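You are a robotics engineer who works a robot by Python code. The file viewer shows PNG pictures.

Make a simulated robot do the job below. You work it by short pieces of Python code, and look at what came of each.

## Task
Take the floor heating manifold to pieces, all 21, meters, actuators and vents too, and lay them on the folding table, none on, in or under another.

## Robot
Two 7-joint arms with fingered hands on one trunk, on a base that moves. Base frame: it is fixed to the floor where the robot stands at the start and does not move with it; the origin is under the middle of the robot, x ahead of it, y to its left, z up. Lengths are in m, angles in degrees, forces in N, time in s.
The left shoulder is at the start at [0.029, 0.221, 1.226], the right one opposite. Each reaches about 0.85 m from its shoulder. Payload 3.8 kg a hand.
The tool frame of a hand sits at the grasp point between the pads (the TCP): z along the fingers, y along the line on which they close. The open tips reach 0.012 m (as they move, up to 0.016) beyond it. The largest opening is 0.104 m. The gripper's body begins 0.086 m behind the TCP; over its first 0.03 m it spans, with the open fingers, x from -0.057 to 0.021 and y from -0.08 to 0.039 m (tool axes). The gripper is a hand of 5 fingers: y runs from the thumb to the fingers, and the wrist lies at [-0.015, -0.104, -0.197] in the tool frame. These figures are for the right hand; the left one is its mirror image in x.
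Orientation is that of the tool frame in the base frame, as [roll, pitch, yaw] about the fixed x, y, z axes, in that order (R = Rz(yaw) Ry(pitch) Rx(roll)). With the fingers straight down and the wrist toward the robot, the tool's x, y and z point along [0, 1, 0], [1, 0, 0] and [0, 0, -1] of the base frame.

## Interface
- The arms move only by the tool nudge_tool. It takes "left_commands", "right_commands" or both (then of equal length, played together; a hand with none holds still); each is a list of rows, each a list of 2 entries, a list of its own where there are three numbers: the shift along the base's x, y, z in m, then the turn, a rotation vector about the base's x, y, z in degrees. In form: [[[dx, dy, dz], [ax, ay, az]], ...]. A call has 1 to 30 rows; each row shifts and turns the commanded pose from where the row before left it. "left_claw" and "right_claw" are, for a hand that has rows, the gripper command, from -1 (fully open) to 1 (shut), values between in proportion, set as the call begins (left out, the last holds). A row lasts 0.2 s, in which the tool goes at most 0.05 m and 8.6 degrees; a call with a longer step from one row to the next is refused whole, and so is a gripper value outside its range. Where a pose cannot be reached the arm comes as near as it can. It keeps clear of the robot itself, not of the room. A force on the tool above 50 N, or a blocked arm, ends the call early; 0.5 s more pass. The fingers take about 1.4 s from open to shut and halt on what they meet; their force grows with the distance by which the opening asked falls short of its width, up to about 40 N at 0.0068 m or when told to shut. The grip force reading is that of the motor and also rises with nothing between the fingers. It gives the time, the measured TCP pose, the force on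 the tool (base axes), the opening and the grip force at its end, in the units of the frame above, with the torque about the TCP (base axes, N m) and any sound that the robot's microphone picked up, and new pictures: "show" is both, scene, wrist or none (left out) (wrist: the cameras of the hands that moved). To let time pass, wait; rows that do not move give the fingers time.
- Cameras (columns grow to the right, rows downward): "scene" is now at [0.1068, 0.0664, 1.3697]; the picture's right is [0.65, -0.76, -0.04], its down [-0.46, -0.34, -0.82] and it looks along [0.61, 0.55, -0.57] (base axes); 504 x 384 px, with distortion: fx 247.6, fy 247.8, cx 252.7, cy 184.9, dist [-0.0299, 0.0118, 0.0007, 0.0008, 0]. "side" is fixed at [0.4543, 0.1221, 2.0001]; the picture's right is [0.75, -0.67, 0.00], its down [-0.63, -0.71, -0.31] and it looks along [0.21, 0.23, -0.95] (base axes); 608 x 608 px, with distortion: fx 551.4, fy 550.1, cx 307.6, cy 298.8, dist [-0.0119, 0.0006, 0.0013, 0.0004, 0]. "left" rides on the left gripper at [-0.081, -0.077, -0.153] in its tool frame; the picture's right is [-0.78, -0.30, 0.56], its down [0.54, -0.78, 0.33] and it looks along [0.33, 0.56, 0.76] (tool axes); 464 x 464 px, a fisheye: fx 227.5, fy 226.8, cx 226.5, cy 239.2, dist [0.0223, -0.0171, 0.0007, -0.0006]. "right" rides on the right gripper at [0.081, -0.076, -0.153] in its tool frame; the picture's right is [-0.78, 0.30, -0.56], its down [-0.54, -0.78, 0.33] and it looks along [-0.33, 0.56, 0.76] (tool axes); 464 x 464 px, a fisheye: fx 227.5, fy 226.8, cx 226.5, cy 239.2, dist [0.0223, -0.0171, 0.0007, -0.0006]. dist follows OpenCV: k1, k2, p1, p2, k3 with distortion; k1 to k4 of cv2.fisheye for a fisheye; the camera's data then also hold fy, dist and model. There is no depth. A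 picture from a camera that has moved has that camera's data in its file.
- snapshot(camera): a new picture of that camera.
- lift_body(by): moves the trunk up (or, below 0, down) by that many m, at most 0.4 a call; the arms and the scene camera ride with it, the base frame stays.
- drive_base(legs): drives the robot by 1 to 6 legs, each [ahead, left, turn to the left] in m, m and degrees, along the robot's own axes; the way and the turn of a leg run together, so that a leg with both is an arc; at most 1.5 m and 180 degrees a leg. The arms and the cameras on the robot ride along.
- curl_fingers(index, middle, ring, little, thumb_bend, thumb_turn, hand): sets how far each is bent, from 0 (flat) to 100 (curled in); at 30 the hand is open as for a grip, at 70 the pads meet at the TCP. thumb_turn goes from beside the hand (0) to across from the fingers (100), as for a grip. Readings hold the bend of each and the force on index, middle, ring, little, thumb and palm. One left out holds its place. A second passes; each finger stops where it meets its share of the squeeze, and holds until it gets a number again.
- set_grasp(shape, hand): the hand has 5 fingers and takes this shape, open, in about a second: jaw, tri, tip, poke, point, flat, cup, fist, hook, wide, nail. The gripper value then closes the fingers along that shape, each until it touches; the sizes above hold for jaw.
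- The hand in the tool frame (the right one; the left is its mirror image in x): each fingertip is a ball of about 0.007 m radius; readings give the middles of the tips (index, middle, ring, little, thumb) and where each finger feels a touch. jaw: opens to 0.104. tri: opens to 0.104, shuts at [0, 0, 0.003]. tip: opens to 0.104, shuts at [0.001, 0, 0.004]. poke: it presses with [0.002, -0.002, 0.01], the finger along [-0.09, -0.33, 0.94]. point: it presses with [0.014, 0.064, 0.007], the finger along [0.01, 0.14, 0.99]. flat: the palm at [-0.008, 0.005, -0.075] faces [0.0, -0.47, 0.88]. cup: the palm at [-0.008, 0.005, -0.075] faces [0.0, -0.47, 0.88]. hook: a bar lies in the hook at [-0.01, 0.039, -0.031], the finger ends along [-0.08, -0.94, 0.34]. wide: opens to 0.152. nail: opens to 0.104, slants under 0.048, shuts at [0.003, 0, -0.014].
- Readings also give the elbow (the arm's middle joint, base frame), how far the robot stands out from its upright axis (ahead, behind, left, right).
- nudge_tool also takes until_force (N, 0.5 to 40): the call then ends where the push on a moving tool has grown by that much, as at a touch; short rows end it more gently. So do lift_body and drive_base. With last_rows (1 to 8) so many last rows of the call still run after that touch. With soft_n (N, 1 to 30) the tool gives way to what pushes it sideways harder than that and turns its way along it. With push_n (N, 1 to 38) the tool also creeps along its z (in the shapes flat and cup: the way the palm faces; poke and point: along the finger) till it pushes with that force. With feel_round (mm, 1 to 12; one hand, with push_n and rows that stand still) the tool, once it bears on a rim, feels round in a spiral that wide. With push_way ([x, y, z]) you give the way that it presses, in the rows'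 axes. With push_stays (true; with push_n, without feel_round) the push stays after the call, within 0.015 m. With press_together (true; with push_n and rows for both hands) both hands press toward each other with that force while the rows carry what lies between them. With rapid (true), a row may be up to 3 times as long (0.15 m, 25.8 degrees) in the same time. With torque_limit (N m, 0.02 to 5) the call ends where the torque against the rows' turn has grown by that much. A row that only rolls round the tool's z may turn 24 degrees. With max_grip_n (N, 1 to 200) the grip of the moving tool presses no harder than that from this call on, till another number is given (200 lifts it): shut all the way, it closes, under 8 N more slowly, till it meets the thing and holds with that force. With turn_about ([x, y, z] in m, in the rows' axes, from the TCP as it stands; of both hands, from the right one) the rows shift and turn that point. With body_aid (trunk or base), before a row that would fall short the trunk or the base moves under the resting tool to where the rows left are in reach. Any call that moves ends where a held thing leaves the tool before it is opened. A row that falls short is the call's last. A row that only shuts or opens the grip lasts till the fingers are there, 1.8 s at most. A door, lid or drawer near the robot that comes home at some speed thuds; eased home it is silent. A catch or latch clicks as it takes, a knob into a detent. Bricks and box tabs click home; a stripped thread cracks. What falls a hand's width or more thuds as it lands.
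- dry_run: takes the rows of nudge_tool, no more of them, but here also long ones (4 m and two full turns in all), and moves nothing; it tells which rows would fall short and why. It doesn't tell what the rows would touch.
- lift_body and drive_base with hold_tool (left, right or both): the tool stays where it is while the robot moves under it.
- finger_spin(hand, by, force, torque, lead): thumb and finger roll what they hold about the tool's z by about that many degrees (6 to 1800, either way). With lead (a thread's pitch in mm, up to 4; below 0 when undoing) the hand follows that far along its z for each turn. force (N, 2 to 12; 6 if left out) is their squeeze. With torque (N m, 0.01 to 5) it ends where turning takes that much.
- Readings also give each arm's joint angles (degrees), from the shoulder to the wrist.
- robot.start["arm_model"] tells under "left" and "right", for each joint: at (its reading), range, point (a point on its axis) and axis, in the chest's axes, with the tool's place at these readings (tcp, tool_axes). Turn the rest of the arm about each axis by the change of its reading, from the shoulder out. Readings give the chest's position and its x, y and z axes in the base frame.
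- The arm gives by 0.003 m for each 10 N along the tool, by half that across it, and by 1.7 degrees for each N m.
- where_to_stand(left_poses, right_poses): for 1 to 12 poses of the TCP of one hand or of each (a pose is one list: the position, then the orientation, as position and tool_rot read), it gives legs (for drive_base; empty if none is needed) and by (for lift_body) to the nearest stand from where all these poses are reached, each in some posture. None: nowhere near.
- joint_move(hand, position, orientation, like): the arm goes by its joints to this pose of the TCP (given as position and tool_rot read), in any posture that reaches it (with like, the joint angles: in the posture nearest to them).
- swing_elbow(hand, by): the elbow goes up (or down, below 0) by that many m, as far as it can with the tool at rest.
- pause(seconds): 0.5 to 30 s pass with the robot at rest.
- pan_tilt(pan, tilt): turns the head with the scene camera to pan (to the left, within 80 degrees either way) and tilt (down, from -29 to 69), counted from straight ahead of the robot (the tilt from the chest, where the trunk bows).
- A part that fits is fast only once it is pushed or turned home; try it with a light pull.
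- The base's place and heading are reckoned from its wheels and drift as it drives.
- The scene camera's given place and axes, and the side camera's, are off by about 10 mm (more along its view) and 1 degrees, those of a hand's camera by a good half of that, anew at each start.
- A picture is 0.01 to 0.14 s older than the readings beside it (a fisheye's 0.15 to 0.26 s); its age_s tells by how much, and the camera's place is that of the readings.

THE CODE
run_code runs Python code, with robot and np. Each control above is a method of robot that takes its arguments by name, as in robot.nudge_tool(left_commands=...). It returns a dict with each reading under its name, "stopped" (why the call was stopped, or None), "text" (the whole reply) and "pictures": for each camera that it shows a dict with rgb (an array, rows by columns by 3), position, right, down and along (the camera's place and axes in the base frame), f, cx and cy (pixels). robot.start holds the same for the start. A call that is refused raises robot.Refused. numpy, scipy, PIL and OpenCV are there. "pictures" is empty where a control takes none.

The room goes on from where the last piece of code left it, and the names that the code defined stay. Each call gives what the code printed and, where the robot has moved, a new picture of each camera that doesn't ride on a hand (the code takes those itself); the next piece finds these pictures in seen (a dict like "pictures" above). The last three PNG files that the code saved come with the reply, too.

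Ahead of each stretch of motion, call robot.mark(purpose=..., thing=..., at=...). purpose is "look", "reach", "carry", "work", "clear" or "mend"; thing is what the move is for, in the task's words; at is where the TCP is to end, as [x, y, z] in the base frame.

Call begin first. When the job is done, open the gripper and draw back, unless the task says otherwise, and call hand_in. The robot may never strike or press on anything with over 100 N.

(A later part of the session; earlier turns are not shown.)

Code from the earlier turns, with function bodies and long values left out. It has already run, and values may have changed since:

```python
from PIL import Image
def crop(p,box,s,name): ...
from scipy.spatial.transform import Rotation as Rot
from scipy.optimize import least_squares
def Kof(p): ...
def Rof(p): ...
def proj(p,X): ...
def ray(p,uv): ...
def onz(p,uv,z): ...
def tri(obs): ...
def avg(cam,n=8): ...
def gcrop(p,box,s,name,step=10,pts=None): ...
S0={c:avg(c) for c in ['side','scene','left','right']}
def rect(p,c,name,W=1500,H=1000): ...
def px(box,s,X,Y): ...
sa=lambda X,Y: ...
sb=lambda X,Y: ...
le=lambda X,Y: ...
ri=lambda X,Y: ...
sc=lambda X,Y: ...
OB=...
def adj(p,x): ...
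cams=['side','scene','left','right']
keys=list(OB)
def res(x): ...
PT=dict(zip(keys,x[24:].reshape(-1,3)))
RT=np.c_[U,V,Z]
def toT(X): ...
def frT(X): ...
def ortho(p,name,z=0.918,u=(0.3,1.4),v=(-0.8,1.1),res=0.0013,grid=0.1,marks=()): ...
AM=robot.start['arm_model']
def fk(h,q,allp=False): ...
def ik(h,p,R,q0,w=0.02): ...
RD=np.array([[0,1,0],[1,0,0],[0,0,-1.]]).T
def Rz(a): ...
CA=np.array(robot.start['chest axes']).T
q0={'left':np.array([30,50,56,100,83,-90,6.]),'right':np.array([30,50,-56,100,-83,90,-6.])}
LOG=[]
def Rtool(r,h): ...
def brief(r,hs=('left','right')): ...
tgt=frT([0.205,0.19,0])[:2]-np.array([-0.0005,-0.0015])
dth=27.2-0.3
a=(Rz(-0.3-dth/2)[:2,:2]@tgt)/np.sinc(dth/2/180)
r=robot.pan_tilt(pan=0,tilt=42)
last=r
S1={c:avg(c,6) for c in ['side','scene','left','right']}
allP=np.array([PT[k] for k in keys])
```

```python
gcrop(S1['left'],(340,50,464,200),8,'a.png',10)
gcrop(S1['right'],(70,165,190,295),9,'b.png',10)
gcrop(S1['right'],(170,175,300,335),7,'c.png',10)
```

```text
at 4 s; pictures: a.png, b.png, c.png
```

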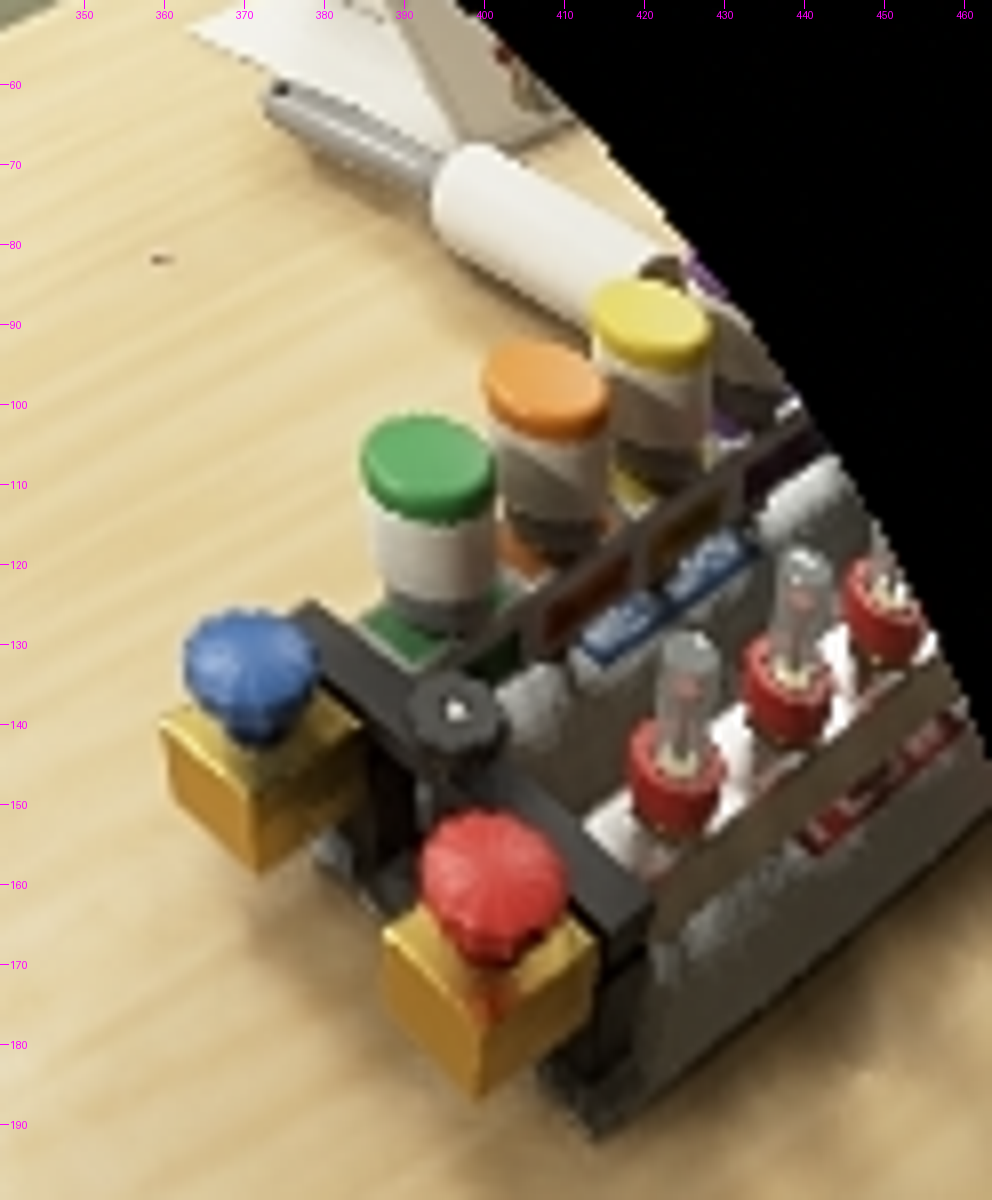

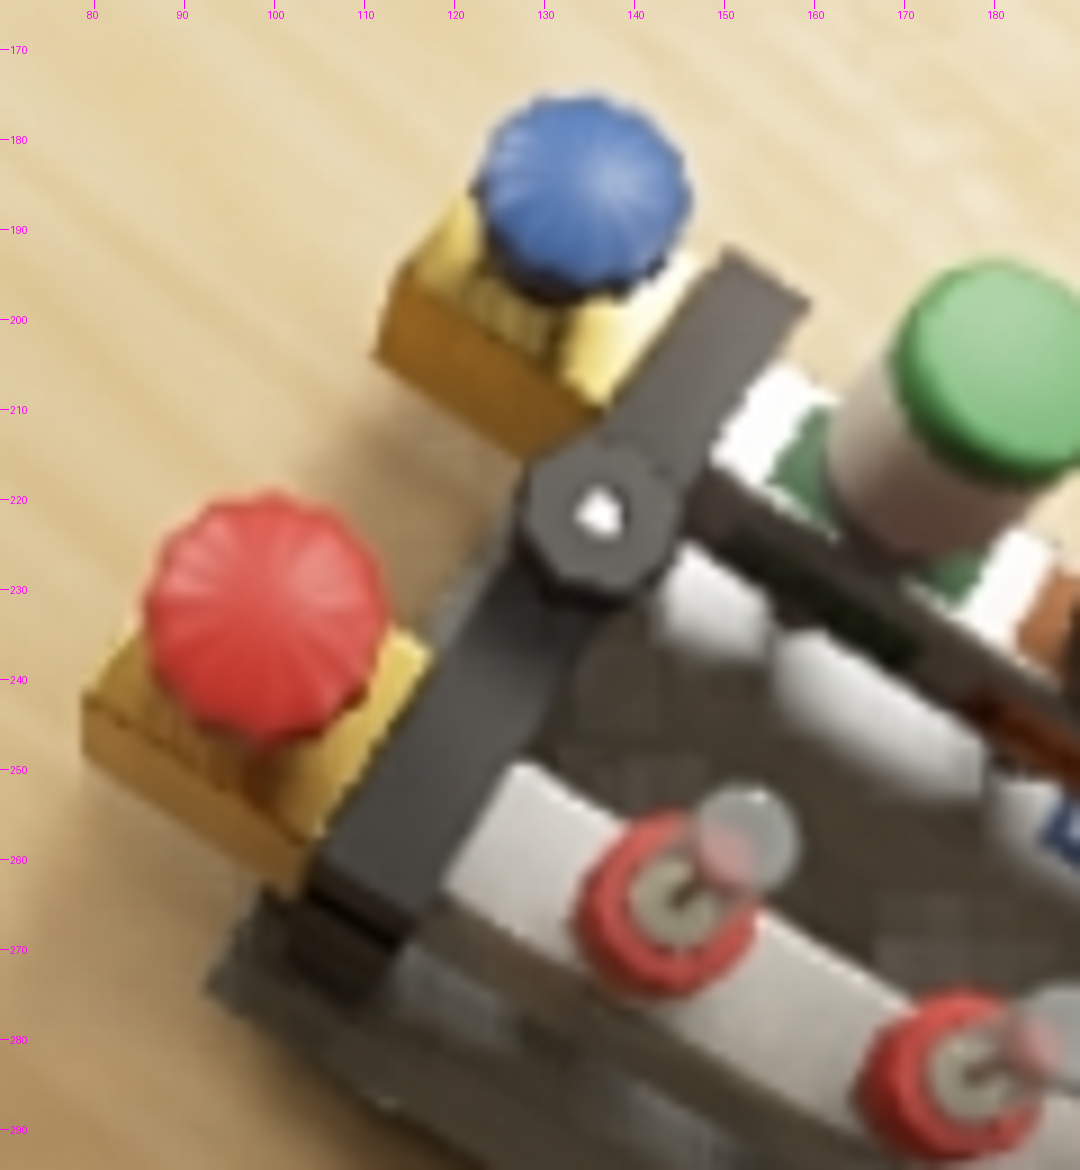

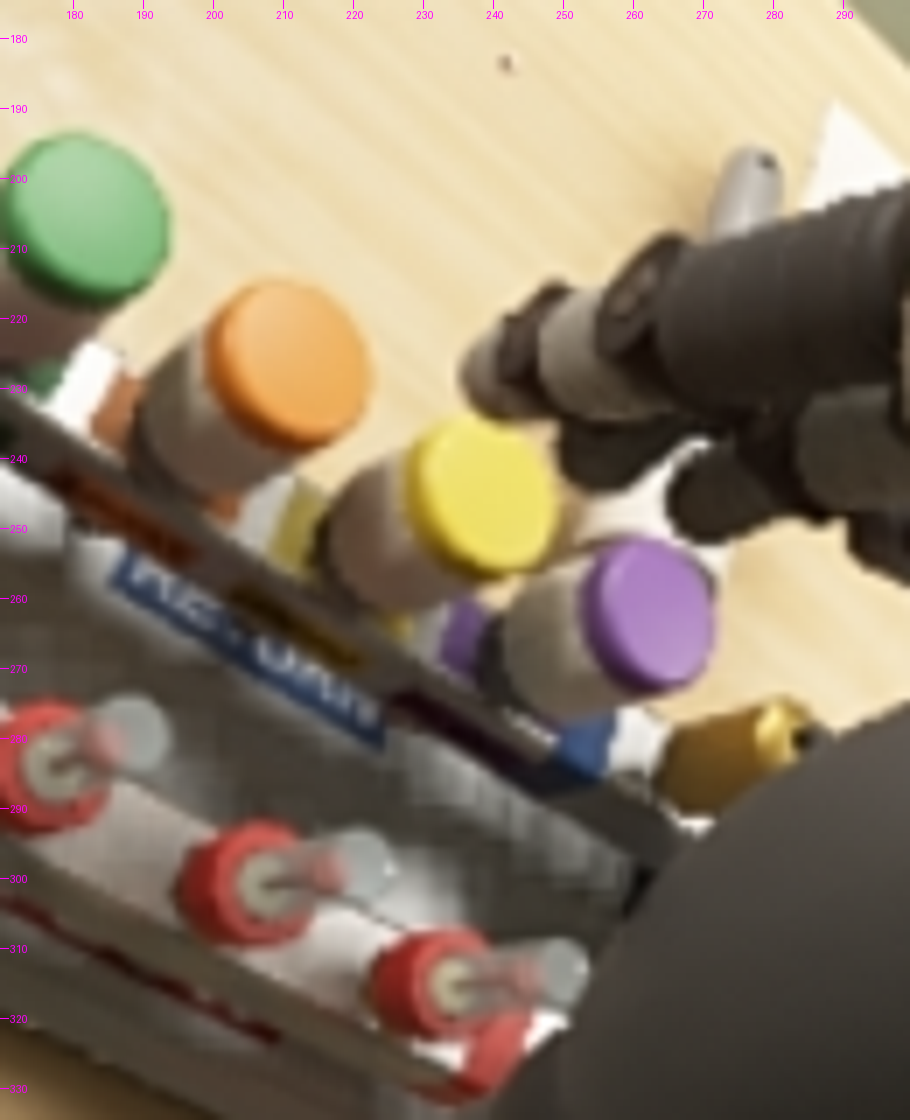

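```python
VIEWS={}  # name -> (cam, pic, stand, {pt:uv})
for c in cams: VIEWS[c+'0']=(c,S0[c],0,{k:o[c] for k,o in OB.items() if c in o})
l1=lambda X,Y:px((340,50),8,X,Y); rb=lambda X,Y:px((70,165),9,X,Y); rc=lambda X,Y:px((170,175),7,X,Y); s1=lambda X,Y:px((150,100),6,X,Y)
VIEWS['left1']=('left',S1['left'],1,dict(blue=l1(250,655),red=l1(493,865),nutL=l1(456,709),green=l1(428,455),orange=l1(546,377),yellow=l1(651,313),m1=l1(680,760),m2=l1(792,676),plFL=l1(597,1141),speck=l1(160,260),rollhole=l1(282,90)))
VIEWS['right1']=('right',S1['right'],1,dict(blue=rb(585,190),red=rb(267,613),nutL=rb(600,514),green=rc(88,209),orange=rc(296,359),yellow=rc(488,493),purple=rc(657,614),m1=rb(675,901),m2=rb(973,1076),m3=rc(265,883),m4=rc(452,985),plFL=rb(205,990),speck=rc(505,63),rollhole=rc(767,162)))
VIEWS['scene1']=('scene',S1['scene'],1,dict(blue=s1(172,326),red=s1(114,500),nutL=s1(239,420),nutR=s1(1121,421),orange=s1(506,266),yellow=s1(652,266),purple=s1(800,266),ventB=s1(974,276),ventF=s1(1021,449),thB=s1(1180,328),thF=s1(1254,502),m1=s1(338,521),m2=s1(496,521),m3=s1(655,521),m4=s1(815,521),plFL=s1(190,749),plFR=s1(1168,752),speck=s1(665,157),rollhole=s1(862,87),sheetBL=s1(950,206)))
def adjc(p,x,od=None):
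    # x: offset in the camera frame; od: x,y,yaw of a frame change
    q=dict(p); Rc=Rof(p); pos=p['position']+Rc.T@x[:3]; Rn=(Rc.T@Rot.from_rotvec(x[3:6]).as_matrix()).T
    if od is not None:
        Q=Rz(np.degrees(od[2])); pos=Q@pos+[od[0],od[1],0]; Rn=Rn@Q.T
    q['position']=pos; q['right'],q['down'],q['along']=Rn; return q
CAL={}; 
def bundle(extra=None,verbose=True):
    global CAL,PT,ODO
    ks=list(PT); vn=list(VIEWS); nv=len(vn)
    def unpack(x):
        cal={c:x[6*i:6*i+6] for i,c in enumerate(cams)}; od=x[24:27]; vo=x[27:27+6*nv].reshape(nv,6); X=dict(zip(ks,x[27+6*nv:].reshape(-1,3))); return cal,od,vo,X
    def res(x,det=False):
        cal,od,vo,X=unpack(x); r=[]; D={}
        for i,n in enumerate(vn):
            c,p,st,o=VIEWS[n]; q=adjc(p,cal[c]+vo[i],od if st==0 else None)
            e=proj(q,np.array([X[k] for k in o]))-np.array(list(o.values())); D[n]=dict(zip(o,e)); r.append(e.ravel()/0.45)
        for c in cams:
            s=1 if c in('side','scene') else .55
            r.append(cal[c]/(np.array([.007,.007,.012,.01,.01,.01])*s))
        r.append(od/[.005,.005,.01]); r.append((vo/[.0005,.0005,.0005,.0015,.0015,.0015]).ravel())
        if extra: r.append(np.array(extra(X)))
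        return D if det else np.concatenate(r)
    x0=np.r_[np.concatenate([CAL.get(c,np.zeros(6)) for c in cams]),np.zeros(3+6*nv),np.array([PT[k] for k in ks]).ravel()]
    s=least_squares(res,x0,loss='soft_l1',f_scale=2,x_scale=0.01); CAL,ODO,vo,PT=unpack(s.x)
    if verbose:
        print('cost',s.cost,'odo',ODO)
        for c in cams: print(c,CAL[c]*[1000,1000,1000,57.3,57.3,57.3])
        for n,d in res(s.x,True).items(): print(n,'rms %.2f'%np.sqrt(np.mean(np.square(list(d.values())))),{k:np.round(e,1).tolist() for k,e in d.items() if np.abs(e).max()>1})
        cov=np.linalg.inv(s.jac.T@s.jac); sd=np.sqrt(np.diag(cov))[27+6*nv:].reshape(-1,3)
        for k,e in zip(ks,sd): print(k,toT(PT[k]),np.round(e*1000,1))
def level(X):
    return [(X[a][2]-X[b][2])/0.0005 for a,b in [('blue','red'),('thB','thF'),('nutL','nutR'),('green','purple'),('orange','yellow'),('m1','m4'),('m2','m3'),('ventB','ventF'),('plFL','plFR')]]
bundle(level)
def cal(p,c): return adjc(p,CAL[c],ODO if c=='side' else None)
```

```text
cost 39.31009950815547 odo [-0.0009 -0.0039  0.0018]
side [-2.7592  9.3    -1.5175  0.2339 -0.0724  0.004 ]
scene [ -2.8226   0.3291 -27.4511  -0.0522   0.2099  -0.0362]
left [-0.1544 -2.1484  1.8173 -0.3506 -0.0282 -0.021 ]
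right [ 0.2268 -0.9933  7.0401 -0.1133  0.1965 -0.2125]
side0 rms 0.22 {}
scene0 rms 0.20 {}
left0 rms 0.34 {}
right0 rms 0.19 {}
left1 rms 0.33 {}
right1 rms 0.20 {}
scene1 rms 0.24 {}
blue [0.7588 0.3647 1.0062] [3.9 3.1 5.2]
red [0.6639 0.3644 1.0063] [3.2 2.8 5.2]
nutL [0.7117 0.3304 1.0009] [3.6 2.8 5.2]
nutR [0.7126 0.0029 1.0009] [4.5 2.8 5.2]
green [0.7595 0.2883 1.035 ] [4.  2.8 5. ]
orange [0.7597 0.2322 1.0349] [4.1 2.7 5. ]
yellow [0.7597 0.1766 1.0349] [4.3 2.6 5. ]
purple [0.7599 0.1213 1.035 ] [4.4 2.6 5. ]
ventB [0.7602 0.0546 1.0303] [4.6 2.7 5. ]
ventF [0.6648 0.0546 1.0301] [4.  2.6 5. ]
thB [ 0.761  -0.031   1.0056] [4.9 3.  5.2]
thF [ 0.6656 -0.0316  1.0056] [4.3 2.9 5.2]
m1 [0.6641 0.2879 0.9964] [3.4 2.5 5.2]
m2 [0.664  0.2322 0.9968] [3.5 2.4 5.3]
m3 [0.6643 0.1769 0.9968] [3.7 2.4 5.3]
m4 [0.6644 0.1213 0.9964] [3.8 2.5 5.2]
plFR [ 0.629  -0.0165  0.9107] [4.1 2.9 5.8]
plFL [0.6281 0.3493 0.9108] [3.2 2.7 5.8]
speck [1.0328 0.164  0.9099] [6.7 3.5 6.3]
rollhole [1.0497 0.0541 0.9448] [7.2 3.4 6. ]
sheetBL [0.9798 0.0079 0.9127] [6.9 3.3 6.4]
at 4 s; pictures: none, as the robot has not moved
```

```python
from scipy.spatial.transform import Slerp
def RY(yaw=0,pitch=0,roll=0):
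    # tool orientation (base frame) from angles in the table frame
    return RT@Rot.from_euler('xyz',[roll,pitch,yaw],degrees=True).as_matrix()@RD
def curT(h): return toT(last[h+'_position'])
def curR(h): return Rtool(last,h)
def densify(pts,blend):
    pts=[np.array(p,float) for p in pts]; out=[pts[0]]
    for i in range(1,len(pts)-1):
        a,b,c=pts[i-1],pts[i],pts[i+1]; la=np.linalg.norm(b-a); lc=np.linalg.norm(c-b)
        bl=blend[i-1] if isinstance(blend,(list,tuple)) else blend
        d1=min(bl,la*(0.5 if i>1 else 1)); d2=min(bl,lc*(0.5 if i<len(pts)-2 else 1))
        p0=b+(a-b)/max(la,1e-9)*d1; p1=b+(c-b)/max(lc,1e-9)*d2
        for t in np.linspace(0,1,12): out.append((1-t)**2*p0+2*t*(1-t)*b+t*t*p1)
    out.append(pts[-1]); out=np.array(out); s=np.r_[0,np.cumsum(np.linalg.norm(np.diff(out,axis=0),axis=1))]
    return out,s
def profile(L,vmax,v0,v1,acc=0.014,n=None):
    m=1
    while True:
        i=np.arange(m); v=np.minimum(vmax,np.minimum(v0+acc*i,v1+acc*(m-1-i)))
        if (n is None and v.sum()>=L) or (n is not None and m>=n): break
        m+=1
    return np.r_[0,np.cumsum(v)]/v.sum()
def plan(h,pts,R=None,blend=0.03,vmax=0.042,v0=0.012,v1=0.008,n=None,rwin=(0,1),start=None,R0=None,acc=0.014):
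    p0=curT(h) if start is None else np.array(start); R0=curR(h) if R0 is None else R0; R=R0 if R is None else R
    out,s=densify([p0]+list(pts),blend); rv=Rot.from_matrix(R@R0.T).as_rotvec(degrees=True)
    f=profile(s[-1],vmax,v0,v1,acc,n)
    while True:
        g=np.clip((f-rwin[0])/(rwin[1]-rwin[0]),0,1)
        if np.max(np.diff(g))*np.linalg.norm(rv)<8.3: break
        f=profile(s[-1],vmax,v0,v1,acc,len(f))
    Pp=np.array([np.interp(f*s[-1],s,out[:,k]) for k in range(3)]).T
    return [[frT(d).tolist(),(rv*dg).tolist()] for d,dg in zip(np.diff(Pp,axis=0),np.diff(g))]
ZR=[[0,0,0],[0,0,0]]
def run(L=None,Rr=None,quiet=False,**kw):
    global last
    if L is not None and Rr is not None:
        n=max(len(L),len(Rr)); L=L+[ZR]*(n-len(L)); Rr=Rr+[ZR]*(n-len(Rr))
    if L is not None: kw['left_commands']=L
    if Rr is not None: kw['right_commands']=Rr
    last=robot.nudge_tool(**kw); LOG.append(last)
    if not quiet or last['stopped']: brief(last,[h for h,x in (('left',L),('right',Rr)) if x is not None])
    return last
def run1(h,rows,claw=None,**kw):
    if claw is not None: kw[h+'_claw']=float(claw)
    return run(rows,None,**kw) if h=='left' else run(None,rows,**kw)
def clawof(w): return float(np.clip(1-2*w/0.104,-1,1))
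def mark(p,t,at): robot.mark(purpose=p,thing=t,at=[float(x) for x in frT(at)])
mark('reach','front thermometer',[0.6656,-0.030,1.05])
last=robot.set_grasp(shape='tri',hand='right'); print(last['right_fingertips'],last['right_bend'])
mark('reach','red handwheel',[0.664,0.363,1.05])
last=robot.set_grasp(shape='tri',hand='left'); print(last['left_fingertips'],last['left_bend'])
Rr=plan('right',[[0.65,0.0,1.13],[0.6656,-0.030,1.065]],RY(),blend=0.08); L=plan('left',[[0.65,0.39,1.13],[0.664,0.363,1.065]],RY(),blend=0.08)
n=max(len(L),len(Rr))
Rr=plan('right',[[0.65,0.0,1.13],[0.6656,-0.030,1.065]],RY(),blend=0.08,n=n); L=plan('left',[[0.65,0.39,1.13],[0.664,0.363,1.065]],RY(),blend=0.08,n=n)
print(n,robot.dry_run(left_commands=L,right_commands=Rr)['text'])
```

```text
[[0.0084, 0.0579, 0.0036], [-0.0082, 0.0596, 0.0046], [-0.0263, -0.0063, -0.0525], [-0.0369, -0.0086, -0.0562], [0.0005, -0.0596, 0.0023]] [31.0, 30.0, 93.0, 92.0, 30.0, 97.0]
[[-0.0073, 0.058, 0.0027], [0.0085, 0.0588, 0.0046], [0.025, -0.0069, -0.0518], [0.0369, -0.0092, -0.0551], [0.0005, -0.0585, 0.0021]] [31.0, 30.0, 93.0, 92.0, 30.0, 97.0]
12 every row is in reach
left fingertips at the last pose, as now bent (base frame): [[0.479, 0.647, 1.063], [0.473, 0.662, 1.062], [0.407, 0.646, 1.118], [0.399, 0.656, 1.122], [0.372, 0.6, 1.064]]
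right fingertips at the last pose, as now bent (base frame): [[0.654, 0.311, 1.062], [0.662, 0.296, 1.061], [0.611, 0.252, 1.12], [0.615, 0.242, 1.127], [0.552, 0.25, 1.063]]
at 6 s; pictures: scene, side
```

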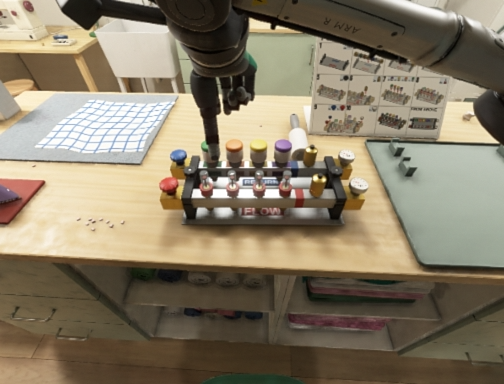

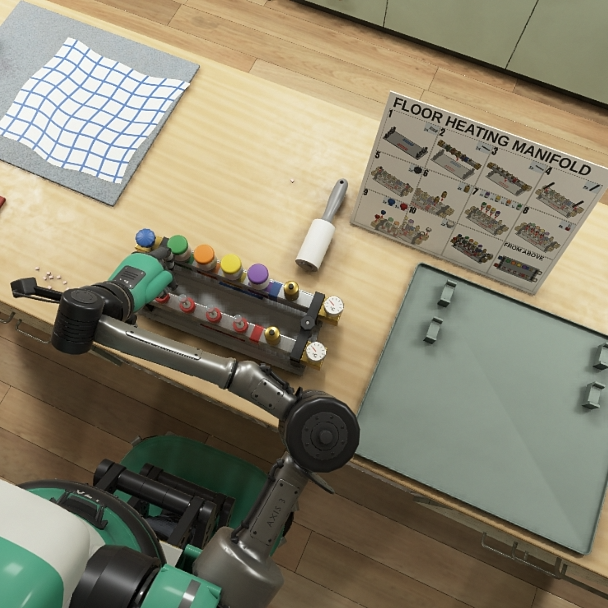

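```python
mark('reach','front thermometer and red handwheel',[0.6656,-0.030,1.065])
r=run(L,Rr,left_claw=clawof(0.058),right_claw=clawof(0.058))
for h in ['left','right']: print(r[h+'_fingertips'],r[h+'_joint angles'],toT(r[h+'_elbow']))
S2={c:avg(c,5) for c in ['left','right']}
allP=np.array([PT[k] for k in keys])
def tipsW(r,h): return np.array(r[h+'_position'])+np.array(r[h+'_fingertips'])@Rtool(r,h).T
for c,n in [('left','a.png'),('right','b.png')]:
    q=cal(S2[c],c); gcrop(q,(0,0,464,464),2.6,n,20,proj(q,np.r_[allP,tipsW(r,c)]))
```

```text
t=9.2 stopped=None
 left T=[0.6656 0.3641 1.0663] rot=[ 0.  -0.   0.2] F=[ 0.2  0.7 -0.4] M=[ 0.02 -0.01  0.  ] w=0.0575 g=0.0 ff=[0.1, 0.0, 0.0, 0.0, 0.0, 0.1]
 right T=[ 0.6653 -0.0294  1.0646] rot=[ 0.   0.1 -0.1] F=[-0.6  0.8 -0.1] M=[-0.02  0.01  0.02] w=0.0578 g=0.0 ff=[0.0, 0.0, 0.1, 0.0, 0.1, 0.0]
 * left joints allow a turn about the tool's z of: [150.0, -80.0]
 * right joints allow a turn about the tool's z of: [310.0, -30.0]
[[-0.0095, 0.036, 0.0032], [0.0077, 0.0359, 0.0038], [0.0249, -0.0063, -0.0551], [0.0354, -0.0084, -0.0623], [-0.0001, -0.0369, 0.0035]] [-31.2, 130.7, 37.1, 126.4, 74.9, -51.9, 76.8] [0.3696 0.6199 1.3822]
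[[0.0088, 0.0361, 0.0047], [-0.0075, 0.0367, 0.0044], [-0.0245, -0.0067, -0.0546], [-0.0365, -0.0078, -0.0617], [-0.0001, -0.0366, 0.0032]] [86.6, 70.4, -75.1, 126.9, -118.1, 77.5, -121.9] [ 0.3581 -0.2991  1.217 ]
at 9 s; pictures: scene, side, a.png, b.png
```

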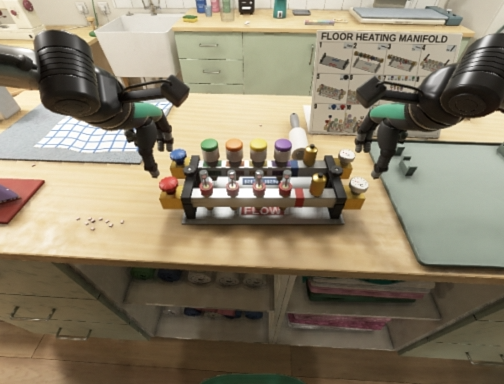

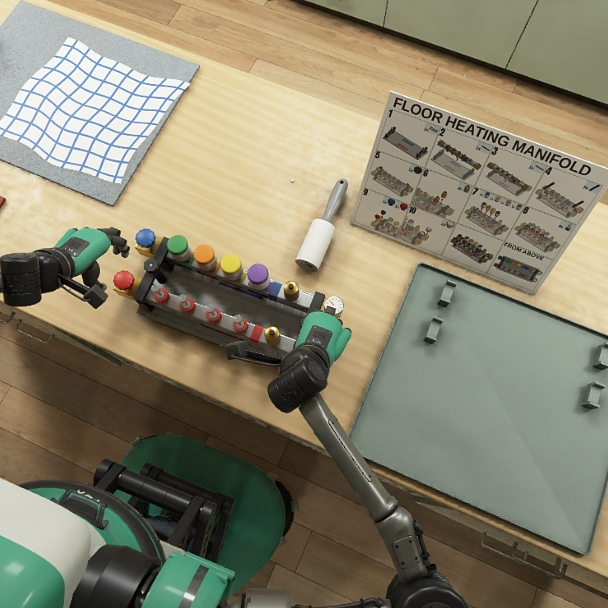

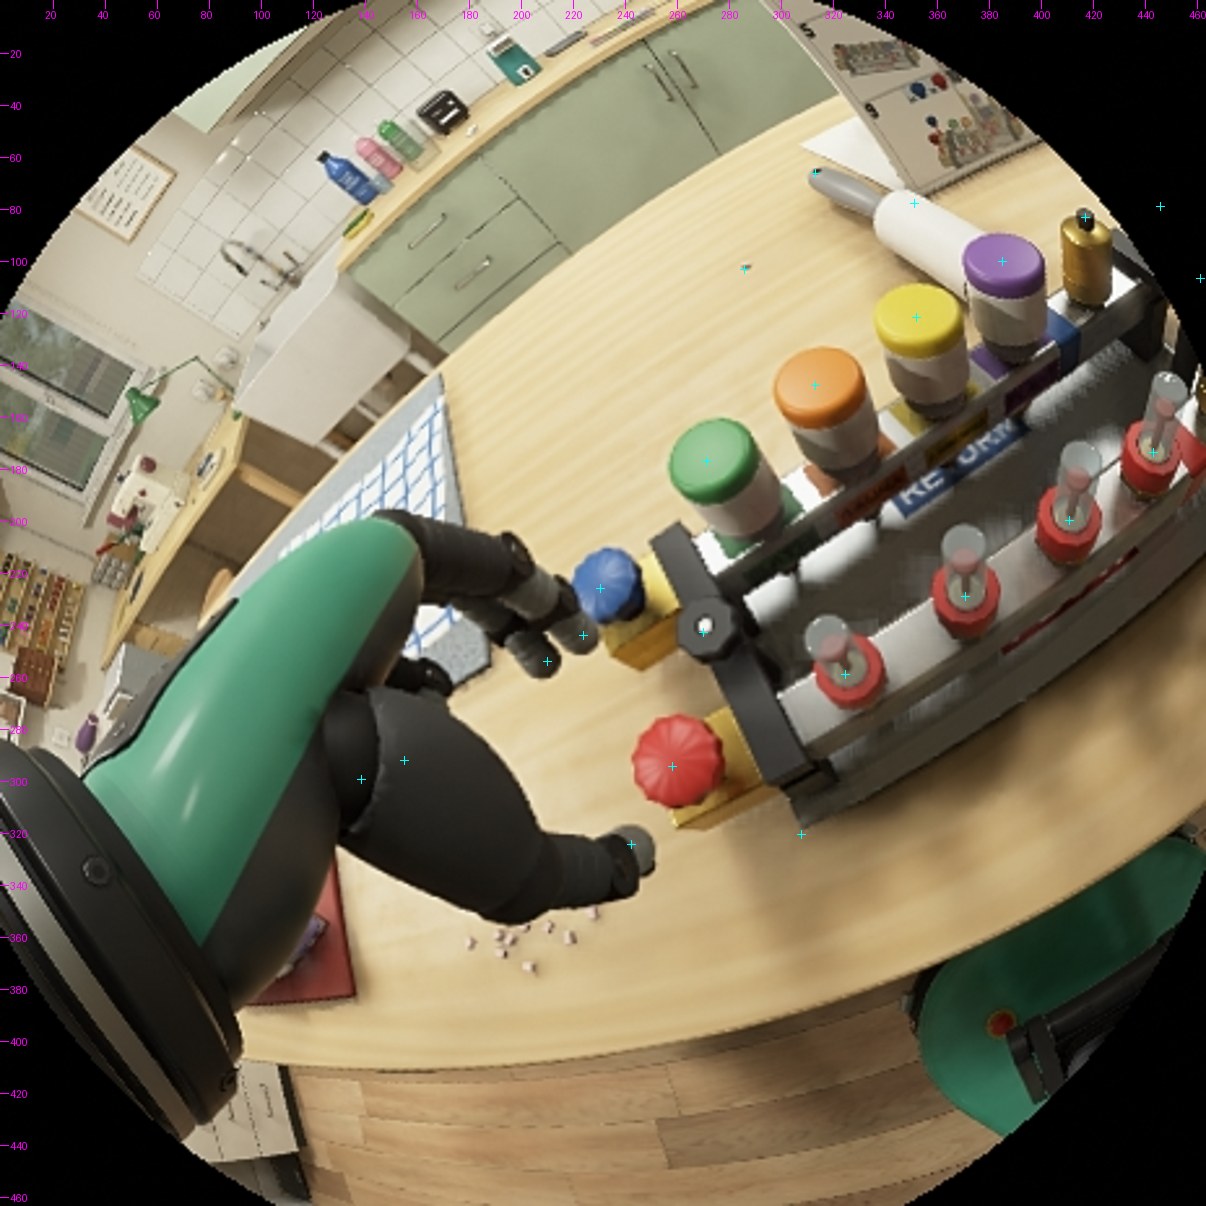

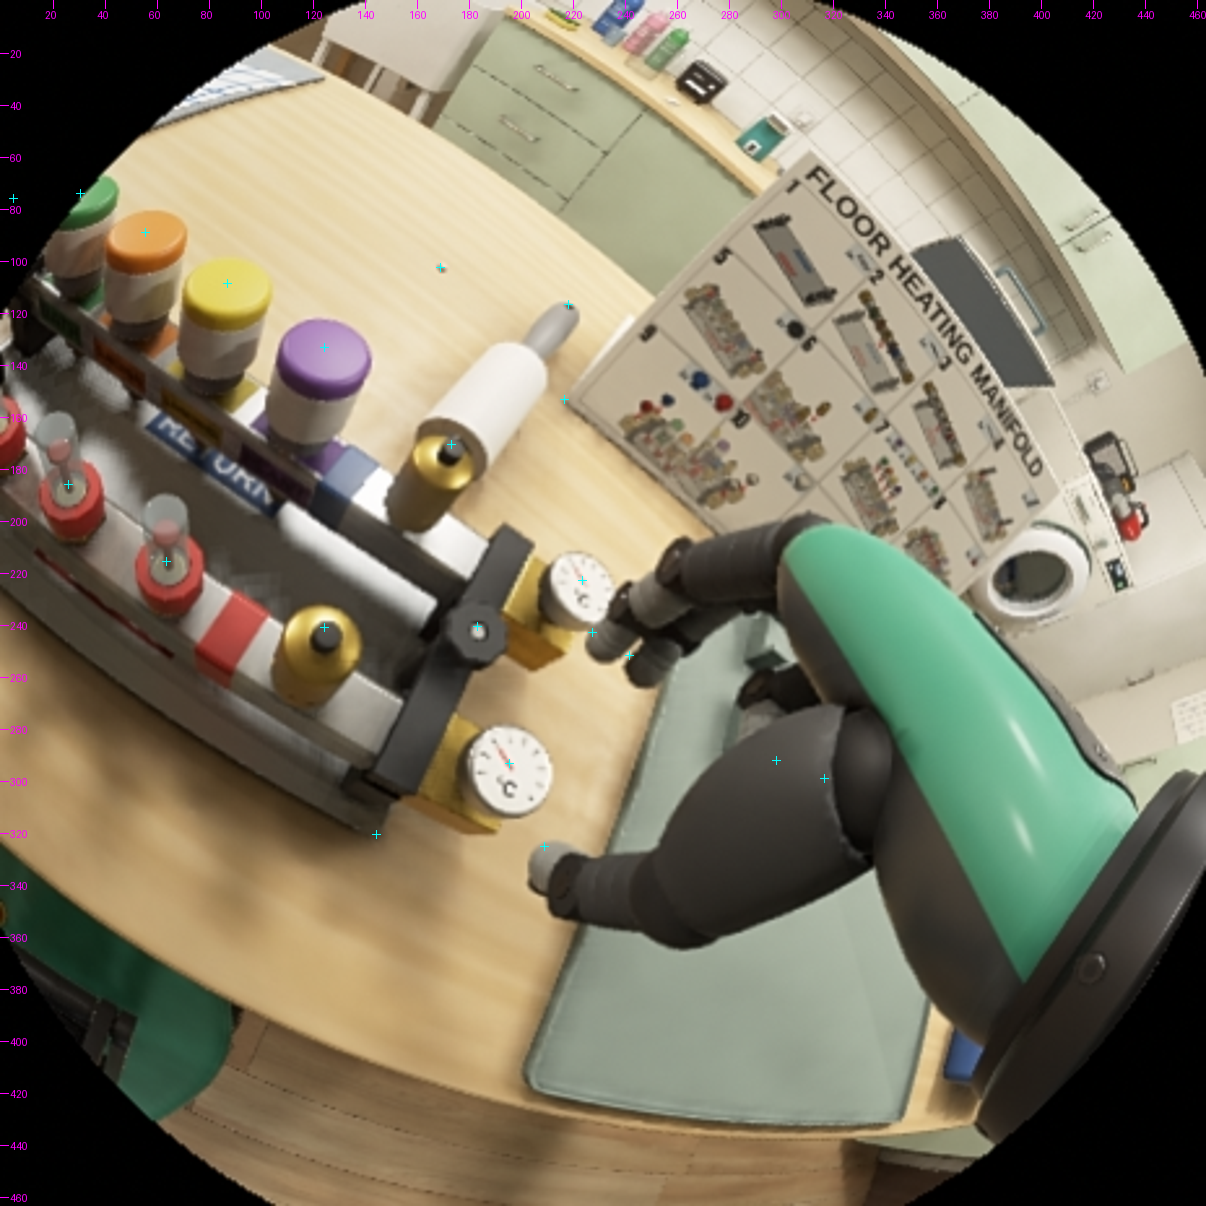

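```python
gcrop(S2['left'],(195,150,345,345),6,'a.png',10)
gcrop(S2['right'],(105,155,255,350),6,'b.png',10)
im=Image.new('RGB',(1640,800))
gcrop(S2['left'],(275,55,464,250),4,'t1.png',10); gcrop(S2['right'],(10,70,230,250),4,'t2.png',10)
im.paste(Image.open('t1.png'),(0,0)); im.paste(Image.open('t2.png'),(760,0)); 
import os; os.remove('t1.png'); os.remove('t2.png'); im.save('c.png')
```

```text
at 9 s; pictures: a.png, b.png, c.png
```

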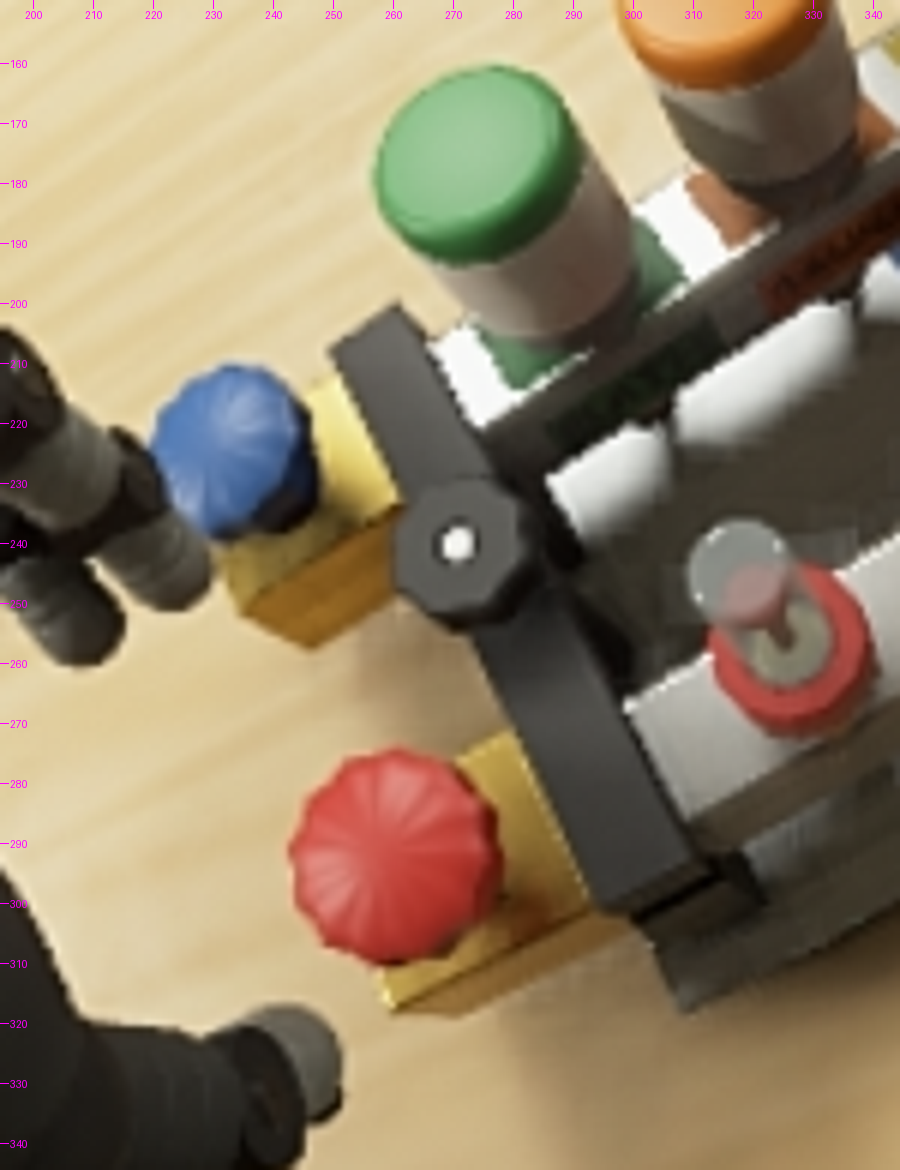

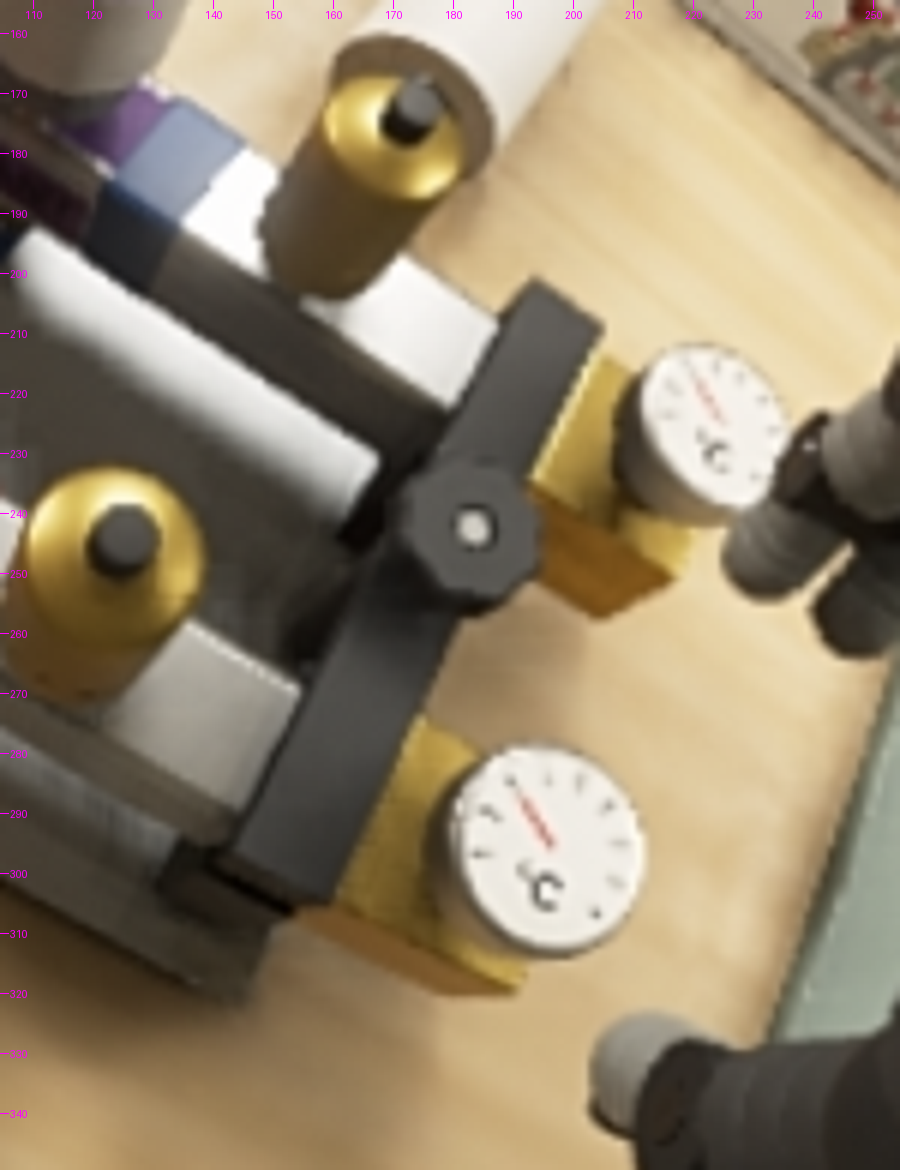

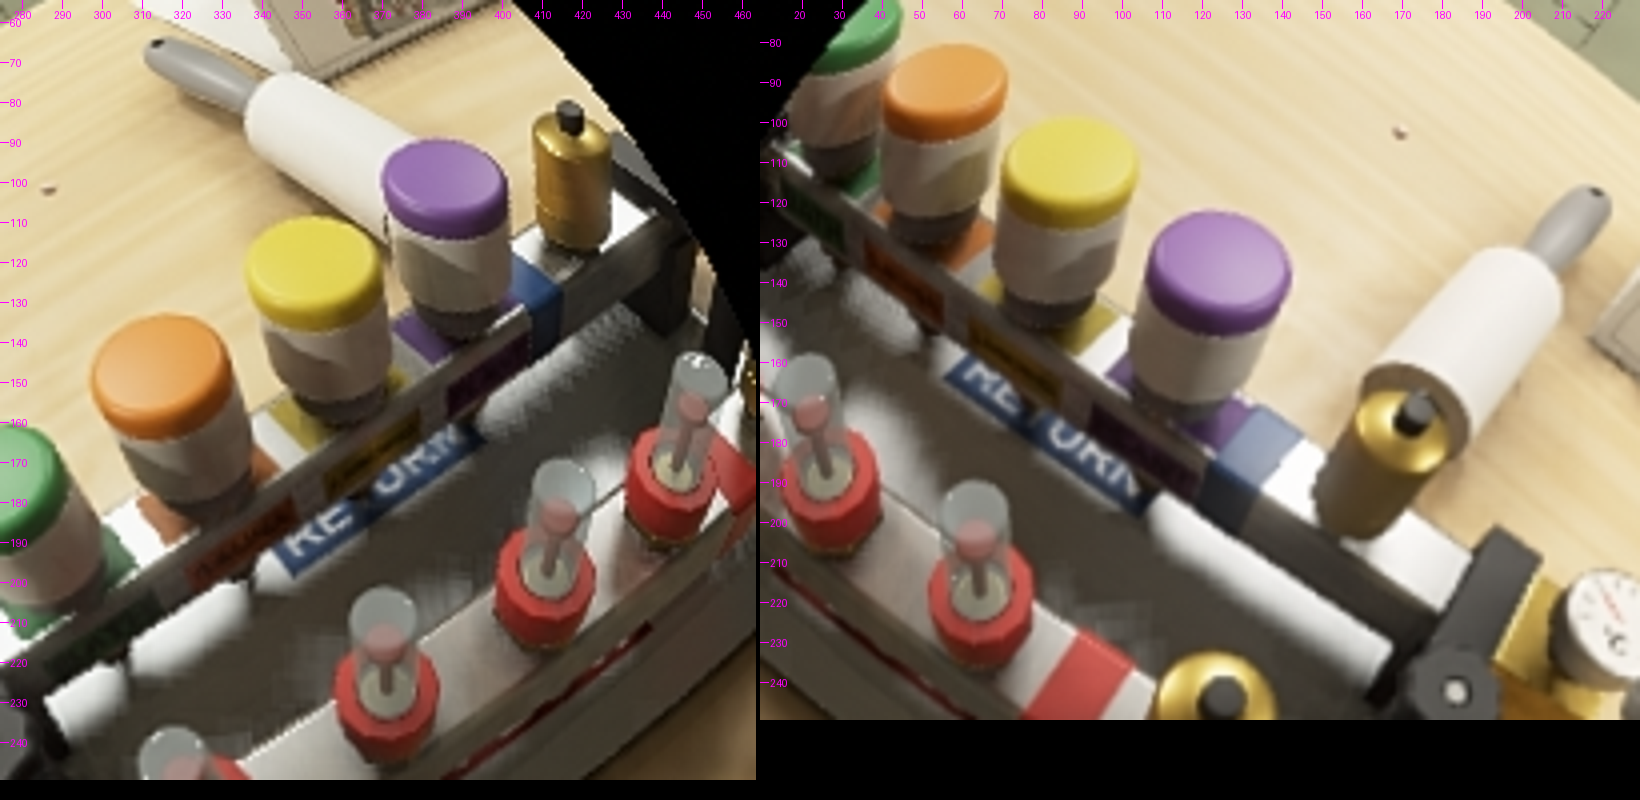

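```python
a2=lambda X,Y:px((195,150),6,X,Y); b2=lambda X,Y:px((105,155),6,X,Y); c2=lambda X,Y:px((275,55),4,X,Y); d2=lambda X,Y:px((10,70),4,X-760,Y)
VIEWS['left2']=('left',S2['left'],1,dict(blue=a2(226,445),red=a2(390,855),nutL=a2(457,543),green=a2(468,152),m1=a2(789,643),plFL=a2(686,1015),orange=c2(159,361),yellow=c2(312,258),purple=c2(444,176),ventB=c2(569,108),m2=c2(386,690),m3=c2(547,572),m4=c2(675,467),speck=c2(48,190),rollhole=c2(157,44)))
VIEWS['right2']=('right',S2['right'],1,dict(thF=b2(548,848),thB=b2(716,424),nutR=b2(473,527),ventF=b2(126,538),ventB=b2(419,99),plFR=b2(243,1005),orange=d2(947,78),yellow=d2(1071,158),purple=d2(1222,258),m3=d2(825,477),m4=d2(979,594),speck=d2(1400,132),rollhole=d2(1597,193)))
TIPO={'left':(S2['left'],tipsW(r,'left')[[0,1,4]],np.array([a2(170,568),a2(80,622),a2(288,1058)])),'right':(S2['right'],tipsW(r,'right')[[0,1,4]],np.array([b2(766,556),b2(858,613),b2(645,1066)]))}
bundle(level)
for c,(p,X,uv) in TIPO.items(): print(c,proj(cal(p,c),X)-uv, 'raw',proj(p,X)-uv)
```

```text
cost 55.09671104610394 odo [-0.0022 -0.0044  0.0002]
side [-2.0271  9.8493 -5.0355  0.3486  0.051   0.0819]
scene [ -2.0321   1.0399 -27.8003   0.0227   0.3116   0.0399]
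left [-0.4975 -1.5984  2.8361 -0.1806 -0.068   0.016 ]
right [ 0.3776 -2.2845  8.9221 -0.1779  0.3672 -0.1493]
side0 rms 0.25 {}
scene0 rms 0.20 {}
left0 rms 0.38 {'ventF': [-0.4, -1.2]}
right0 rms 0.19 {}
left1 rms 0.29 {}
right1 rms 0.29 {}
scene1 rms 0.25 {}
left2 rms 0.19 {}
right2 rms 0.27 {}
blue [0.7617 0.3633 1.0043] [2.2 2.3 3.5]
red [0.6663 0.3636 1.0044] [2.1 2.2 3.5]
nutL [0.7144 0.3293 0.9992] [2.2 2.2 3.5]
nutR [0.7141 0.0002 0.9992] [2.3 2.2 3.5]
green [0.7619 0.2867 1.0334] [2.2 2.2 3.5]
orange [0.7623 0.23   1.0338] [2.2 2.2 3.5]
yellow [0.7621 0.1745 1.0339] [2.2 2.2 3.5]
purple [0.7622 0.1189 1.0335] [2.2 2.2 3.5]
ventB [0.7626 0.0519 1.0291] [2.2 2.2 3.5]
ventF [0.6658 0.0518 1.0289] [2.1 2.2 3.5]
thB [ 0.7623 -0.0342  1.0041] [2.4 2.3 3.6]
thF [ 0.6663 -0.0344  1.0042] [2.2 2.2 3.6]
m1 [0.6664 0.2867 0.9943] [2.1 2.1 3.5]
m2 [0.6663 0.2309 0.9942] [2.1 2.1 3.5]
m3 [0.6662 0.1749 0.9942] [2.1 2.1 3.5]
m4 [0.6662 0.1189 0.9942] [2.1 2.1 3.5]
plFR [ 0.6303 -0.0194  0.9085] [2.2 2.2 3.6]
plFL [0.6303 0.3484 0.9086] [2.2 2.2 3.6]
speck [1.0371 0.1608 0.9082] [3.1 2.6 4. ]
rollhole [1.054  0.0502 0.9427] [3.2 2.5 3.9]
sheetBL [0.9832 0.0039 0.9107] [3.4 2.6 4.2]
left [[ 1.6323 -0.2619]
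 [ 2.695   0.8119]
 [ 0.5849 -0.9862]] raw [[ 0.8443 -1.3765]
 [ 2.1012 -0.3803]
 [-0.5425 -3.443 ]]
right [[-5.511  -3.0231]
 [-6.426  -3.6363]
 [-3.7847 -4.9918]] raw [[ -3.6947  -5.0656]
 [ -5.1944  -6.0025]
 [ -0.9306 -11.2129]]
at 9 s; pictures: none, as the robot has not moved
```

```python
import inspect
def bundle(extra=None,verbose=True,tips=1.0):
    global CAL,PT,ODO
    ks=list(PT); vn=list(VIEWS); nv=len(vn)
    def unpack(x):
        cal={c:x[6*i:6*i+6] for i,c in enumerate(cams)}; od=x[24:27]; vo=x[27:27+6*nv].reshape(nv,6); X=dict(zip(ks,x[27+6*nv:].reshape(-1,3))); return cal,od,vo,X
    def res(x,det=False):
        cal,od,vo,X=unpack(x); r=[]; D={}
        for i,n in enumerate(vn):
            c,p,st,o=VIEWS[n]; q=adjc(p,cal[c]+vo[i],od if st==0 else None)
            e=proj(q,np.array([X[k] for k in o]))-np.array(list(o.values())); D[n]=dict(zip(o,e)); r.append(e.ravel()/0.4)
        for c,(p,Xt,uv) in TIPO.items():
            e=proj(adjc(p,cal[c]),Xt)-uv; D['tips'+c]=dict(zip('imt',e)); r.append(e.ravel()/tips)
        for c in cams:
            s=1 if c in('side','scene') else .55
            r.append(cal[c]/(np.array([.007,.007,.016,.01,.01,.01])*s))
        r.append(od/[.005,.005,.01]); r.append((vo/[.0006,.0006,.0006,.002,.002,.002]).ravel())
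        if extra: r.append(np.array(extra(X)))
        return D if det else np.concatenate(r)
    x0=np.r_[np.concatenate([CAL.get(c,np.zeros(6)) for c in cams]),np.zeros(3+6*nv),np.array([PT[k] for k in ks]).ravel()]
    s=least_squares(res,x0,loss='soft_l1',f_scale=2,x_scale=0.01); CAL,ODO,vo,PT=unpack(s.x)
    if verbose:
        print('cost',s.cost,'odo',ODO)
        for c in cams: print(c,CAL[c]*[1000,1000,1000,57.3,57.3,57.3])
        for n,d in res(s.x,True).items(): print(n,'rms %.2f'%np.sqrt(np.mean(np.square(list(d.values())))),{k:np.round(e,1).tolist() for k,e in d.items() if np.abs(e).max()>1})
        cov=np.linalg.inv(s.jac.T@s.jac); sd=np.sqrt(np.diag(cov))[27+6*nv:].reshape(-1,3)
        for k,e in zip(ks,sd): print(k,toT(PT[k]),np.round(e*1000,1))
bundle(level)
```

```text
cost 69.68781791842821 odo [-0.0024 -0.0039  0.0004]
side [-1.2795  7.7395  2.5291  0.3012 -0.0247 -0.0084]
scene [ -2.9783   2.1461 -21.7383  -0.0871   0.262   -0.0342]
left [ 0.537  -1.1722  8.8811 -0.3337 -0.0476 -0.0318]
right [-3.4343 -4.3042 14.1635 -0.1762  0.2713 -0.2998]
side0 rms 0.24 {}
scene0 rms 0.21 {}
left0 rms 0.37 {'ventF': [-0.5, -1.2]}
right0 rms 0.19 {}
left1 rms 0.29 {}
right1 rms 0.28 {}
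scene1 rms 0.25 {}
left2 rms 0.19 {}
right2 rms 0.26 {}
tipsleft rms 0.75 {'i': [0.3, -1.2]}
tipsright rms 0.88 {'m': [-1.3, -0.9], 't': [1.2, 0.3]}
blue [0.7639 0.3654 0.9988] [1.1 1.  1.6]
red [0.6686 0.3655 0.9989] [0.9 0.9 1.6]
nutL [0.7167 0.3313 0.9937] [1.  0.9 1.7]
nutR [0.717  0.0026 0.9937] [1.3 0.8 1.7]
green [0.7643 0.2888 1.0278] [1.1 0.9 1.5]
orange [0.7648 0.2322 1.0282] [1.1 0.8 1.5]
yellow [0.7647 0.1767 1.0283] [1.1 0.7 1.5]
purple [0.7648 0.1212 1.028 ] [1.2 0.8 1.5]
ventB [0.7654 0.0543 1.0236] [1.3 0.8 1.6]
ventF [0.6688 0.054  1.0234] [1.  0.8 1.6]
thB [ 0.7652 -0.0316  0.9986] [1.5 0.9 1.7]
thF [ 0.6694 -0.0321  0.9988] [1.2 0.9 1.7]
m1 [0.6687 0.2886 0.9889] [0.9 0.8 1.6]
m2 [0.6688 0.2329 0.9888] [1.  0.7 1.6]
m3 [0.6688 0.1769 0.9888] [1.  0.7 1.6]
m4 [0.669  0.1209 0.9888] [1.  0.7 1.6]
plFR [ 0.6333 -0.0172  0.9033] [1.2 0.9 1.9]
plFL [0.6324 0.3502 0.9033] [1.  1.  1.9]
speck [1.0392 0.1637 0.9023] [2.4 1.3 2.3]
rollhole [1.0563 0.0532 0.9367] [2.6 1.2 2.2]
sheetBL [0.9857 0.0069 0.9049] [2.7 1.5 2.6]
at 9 s; pictures: none, as the robot has not moved
```

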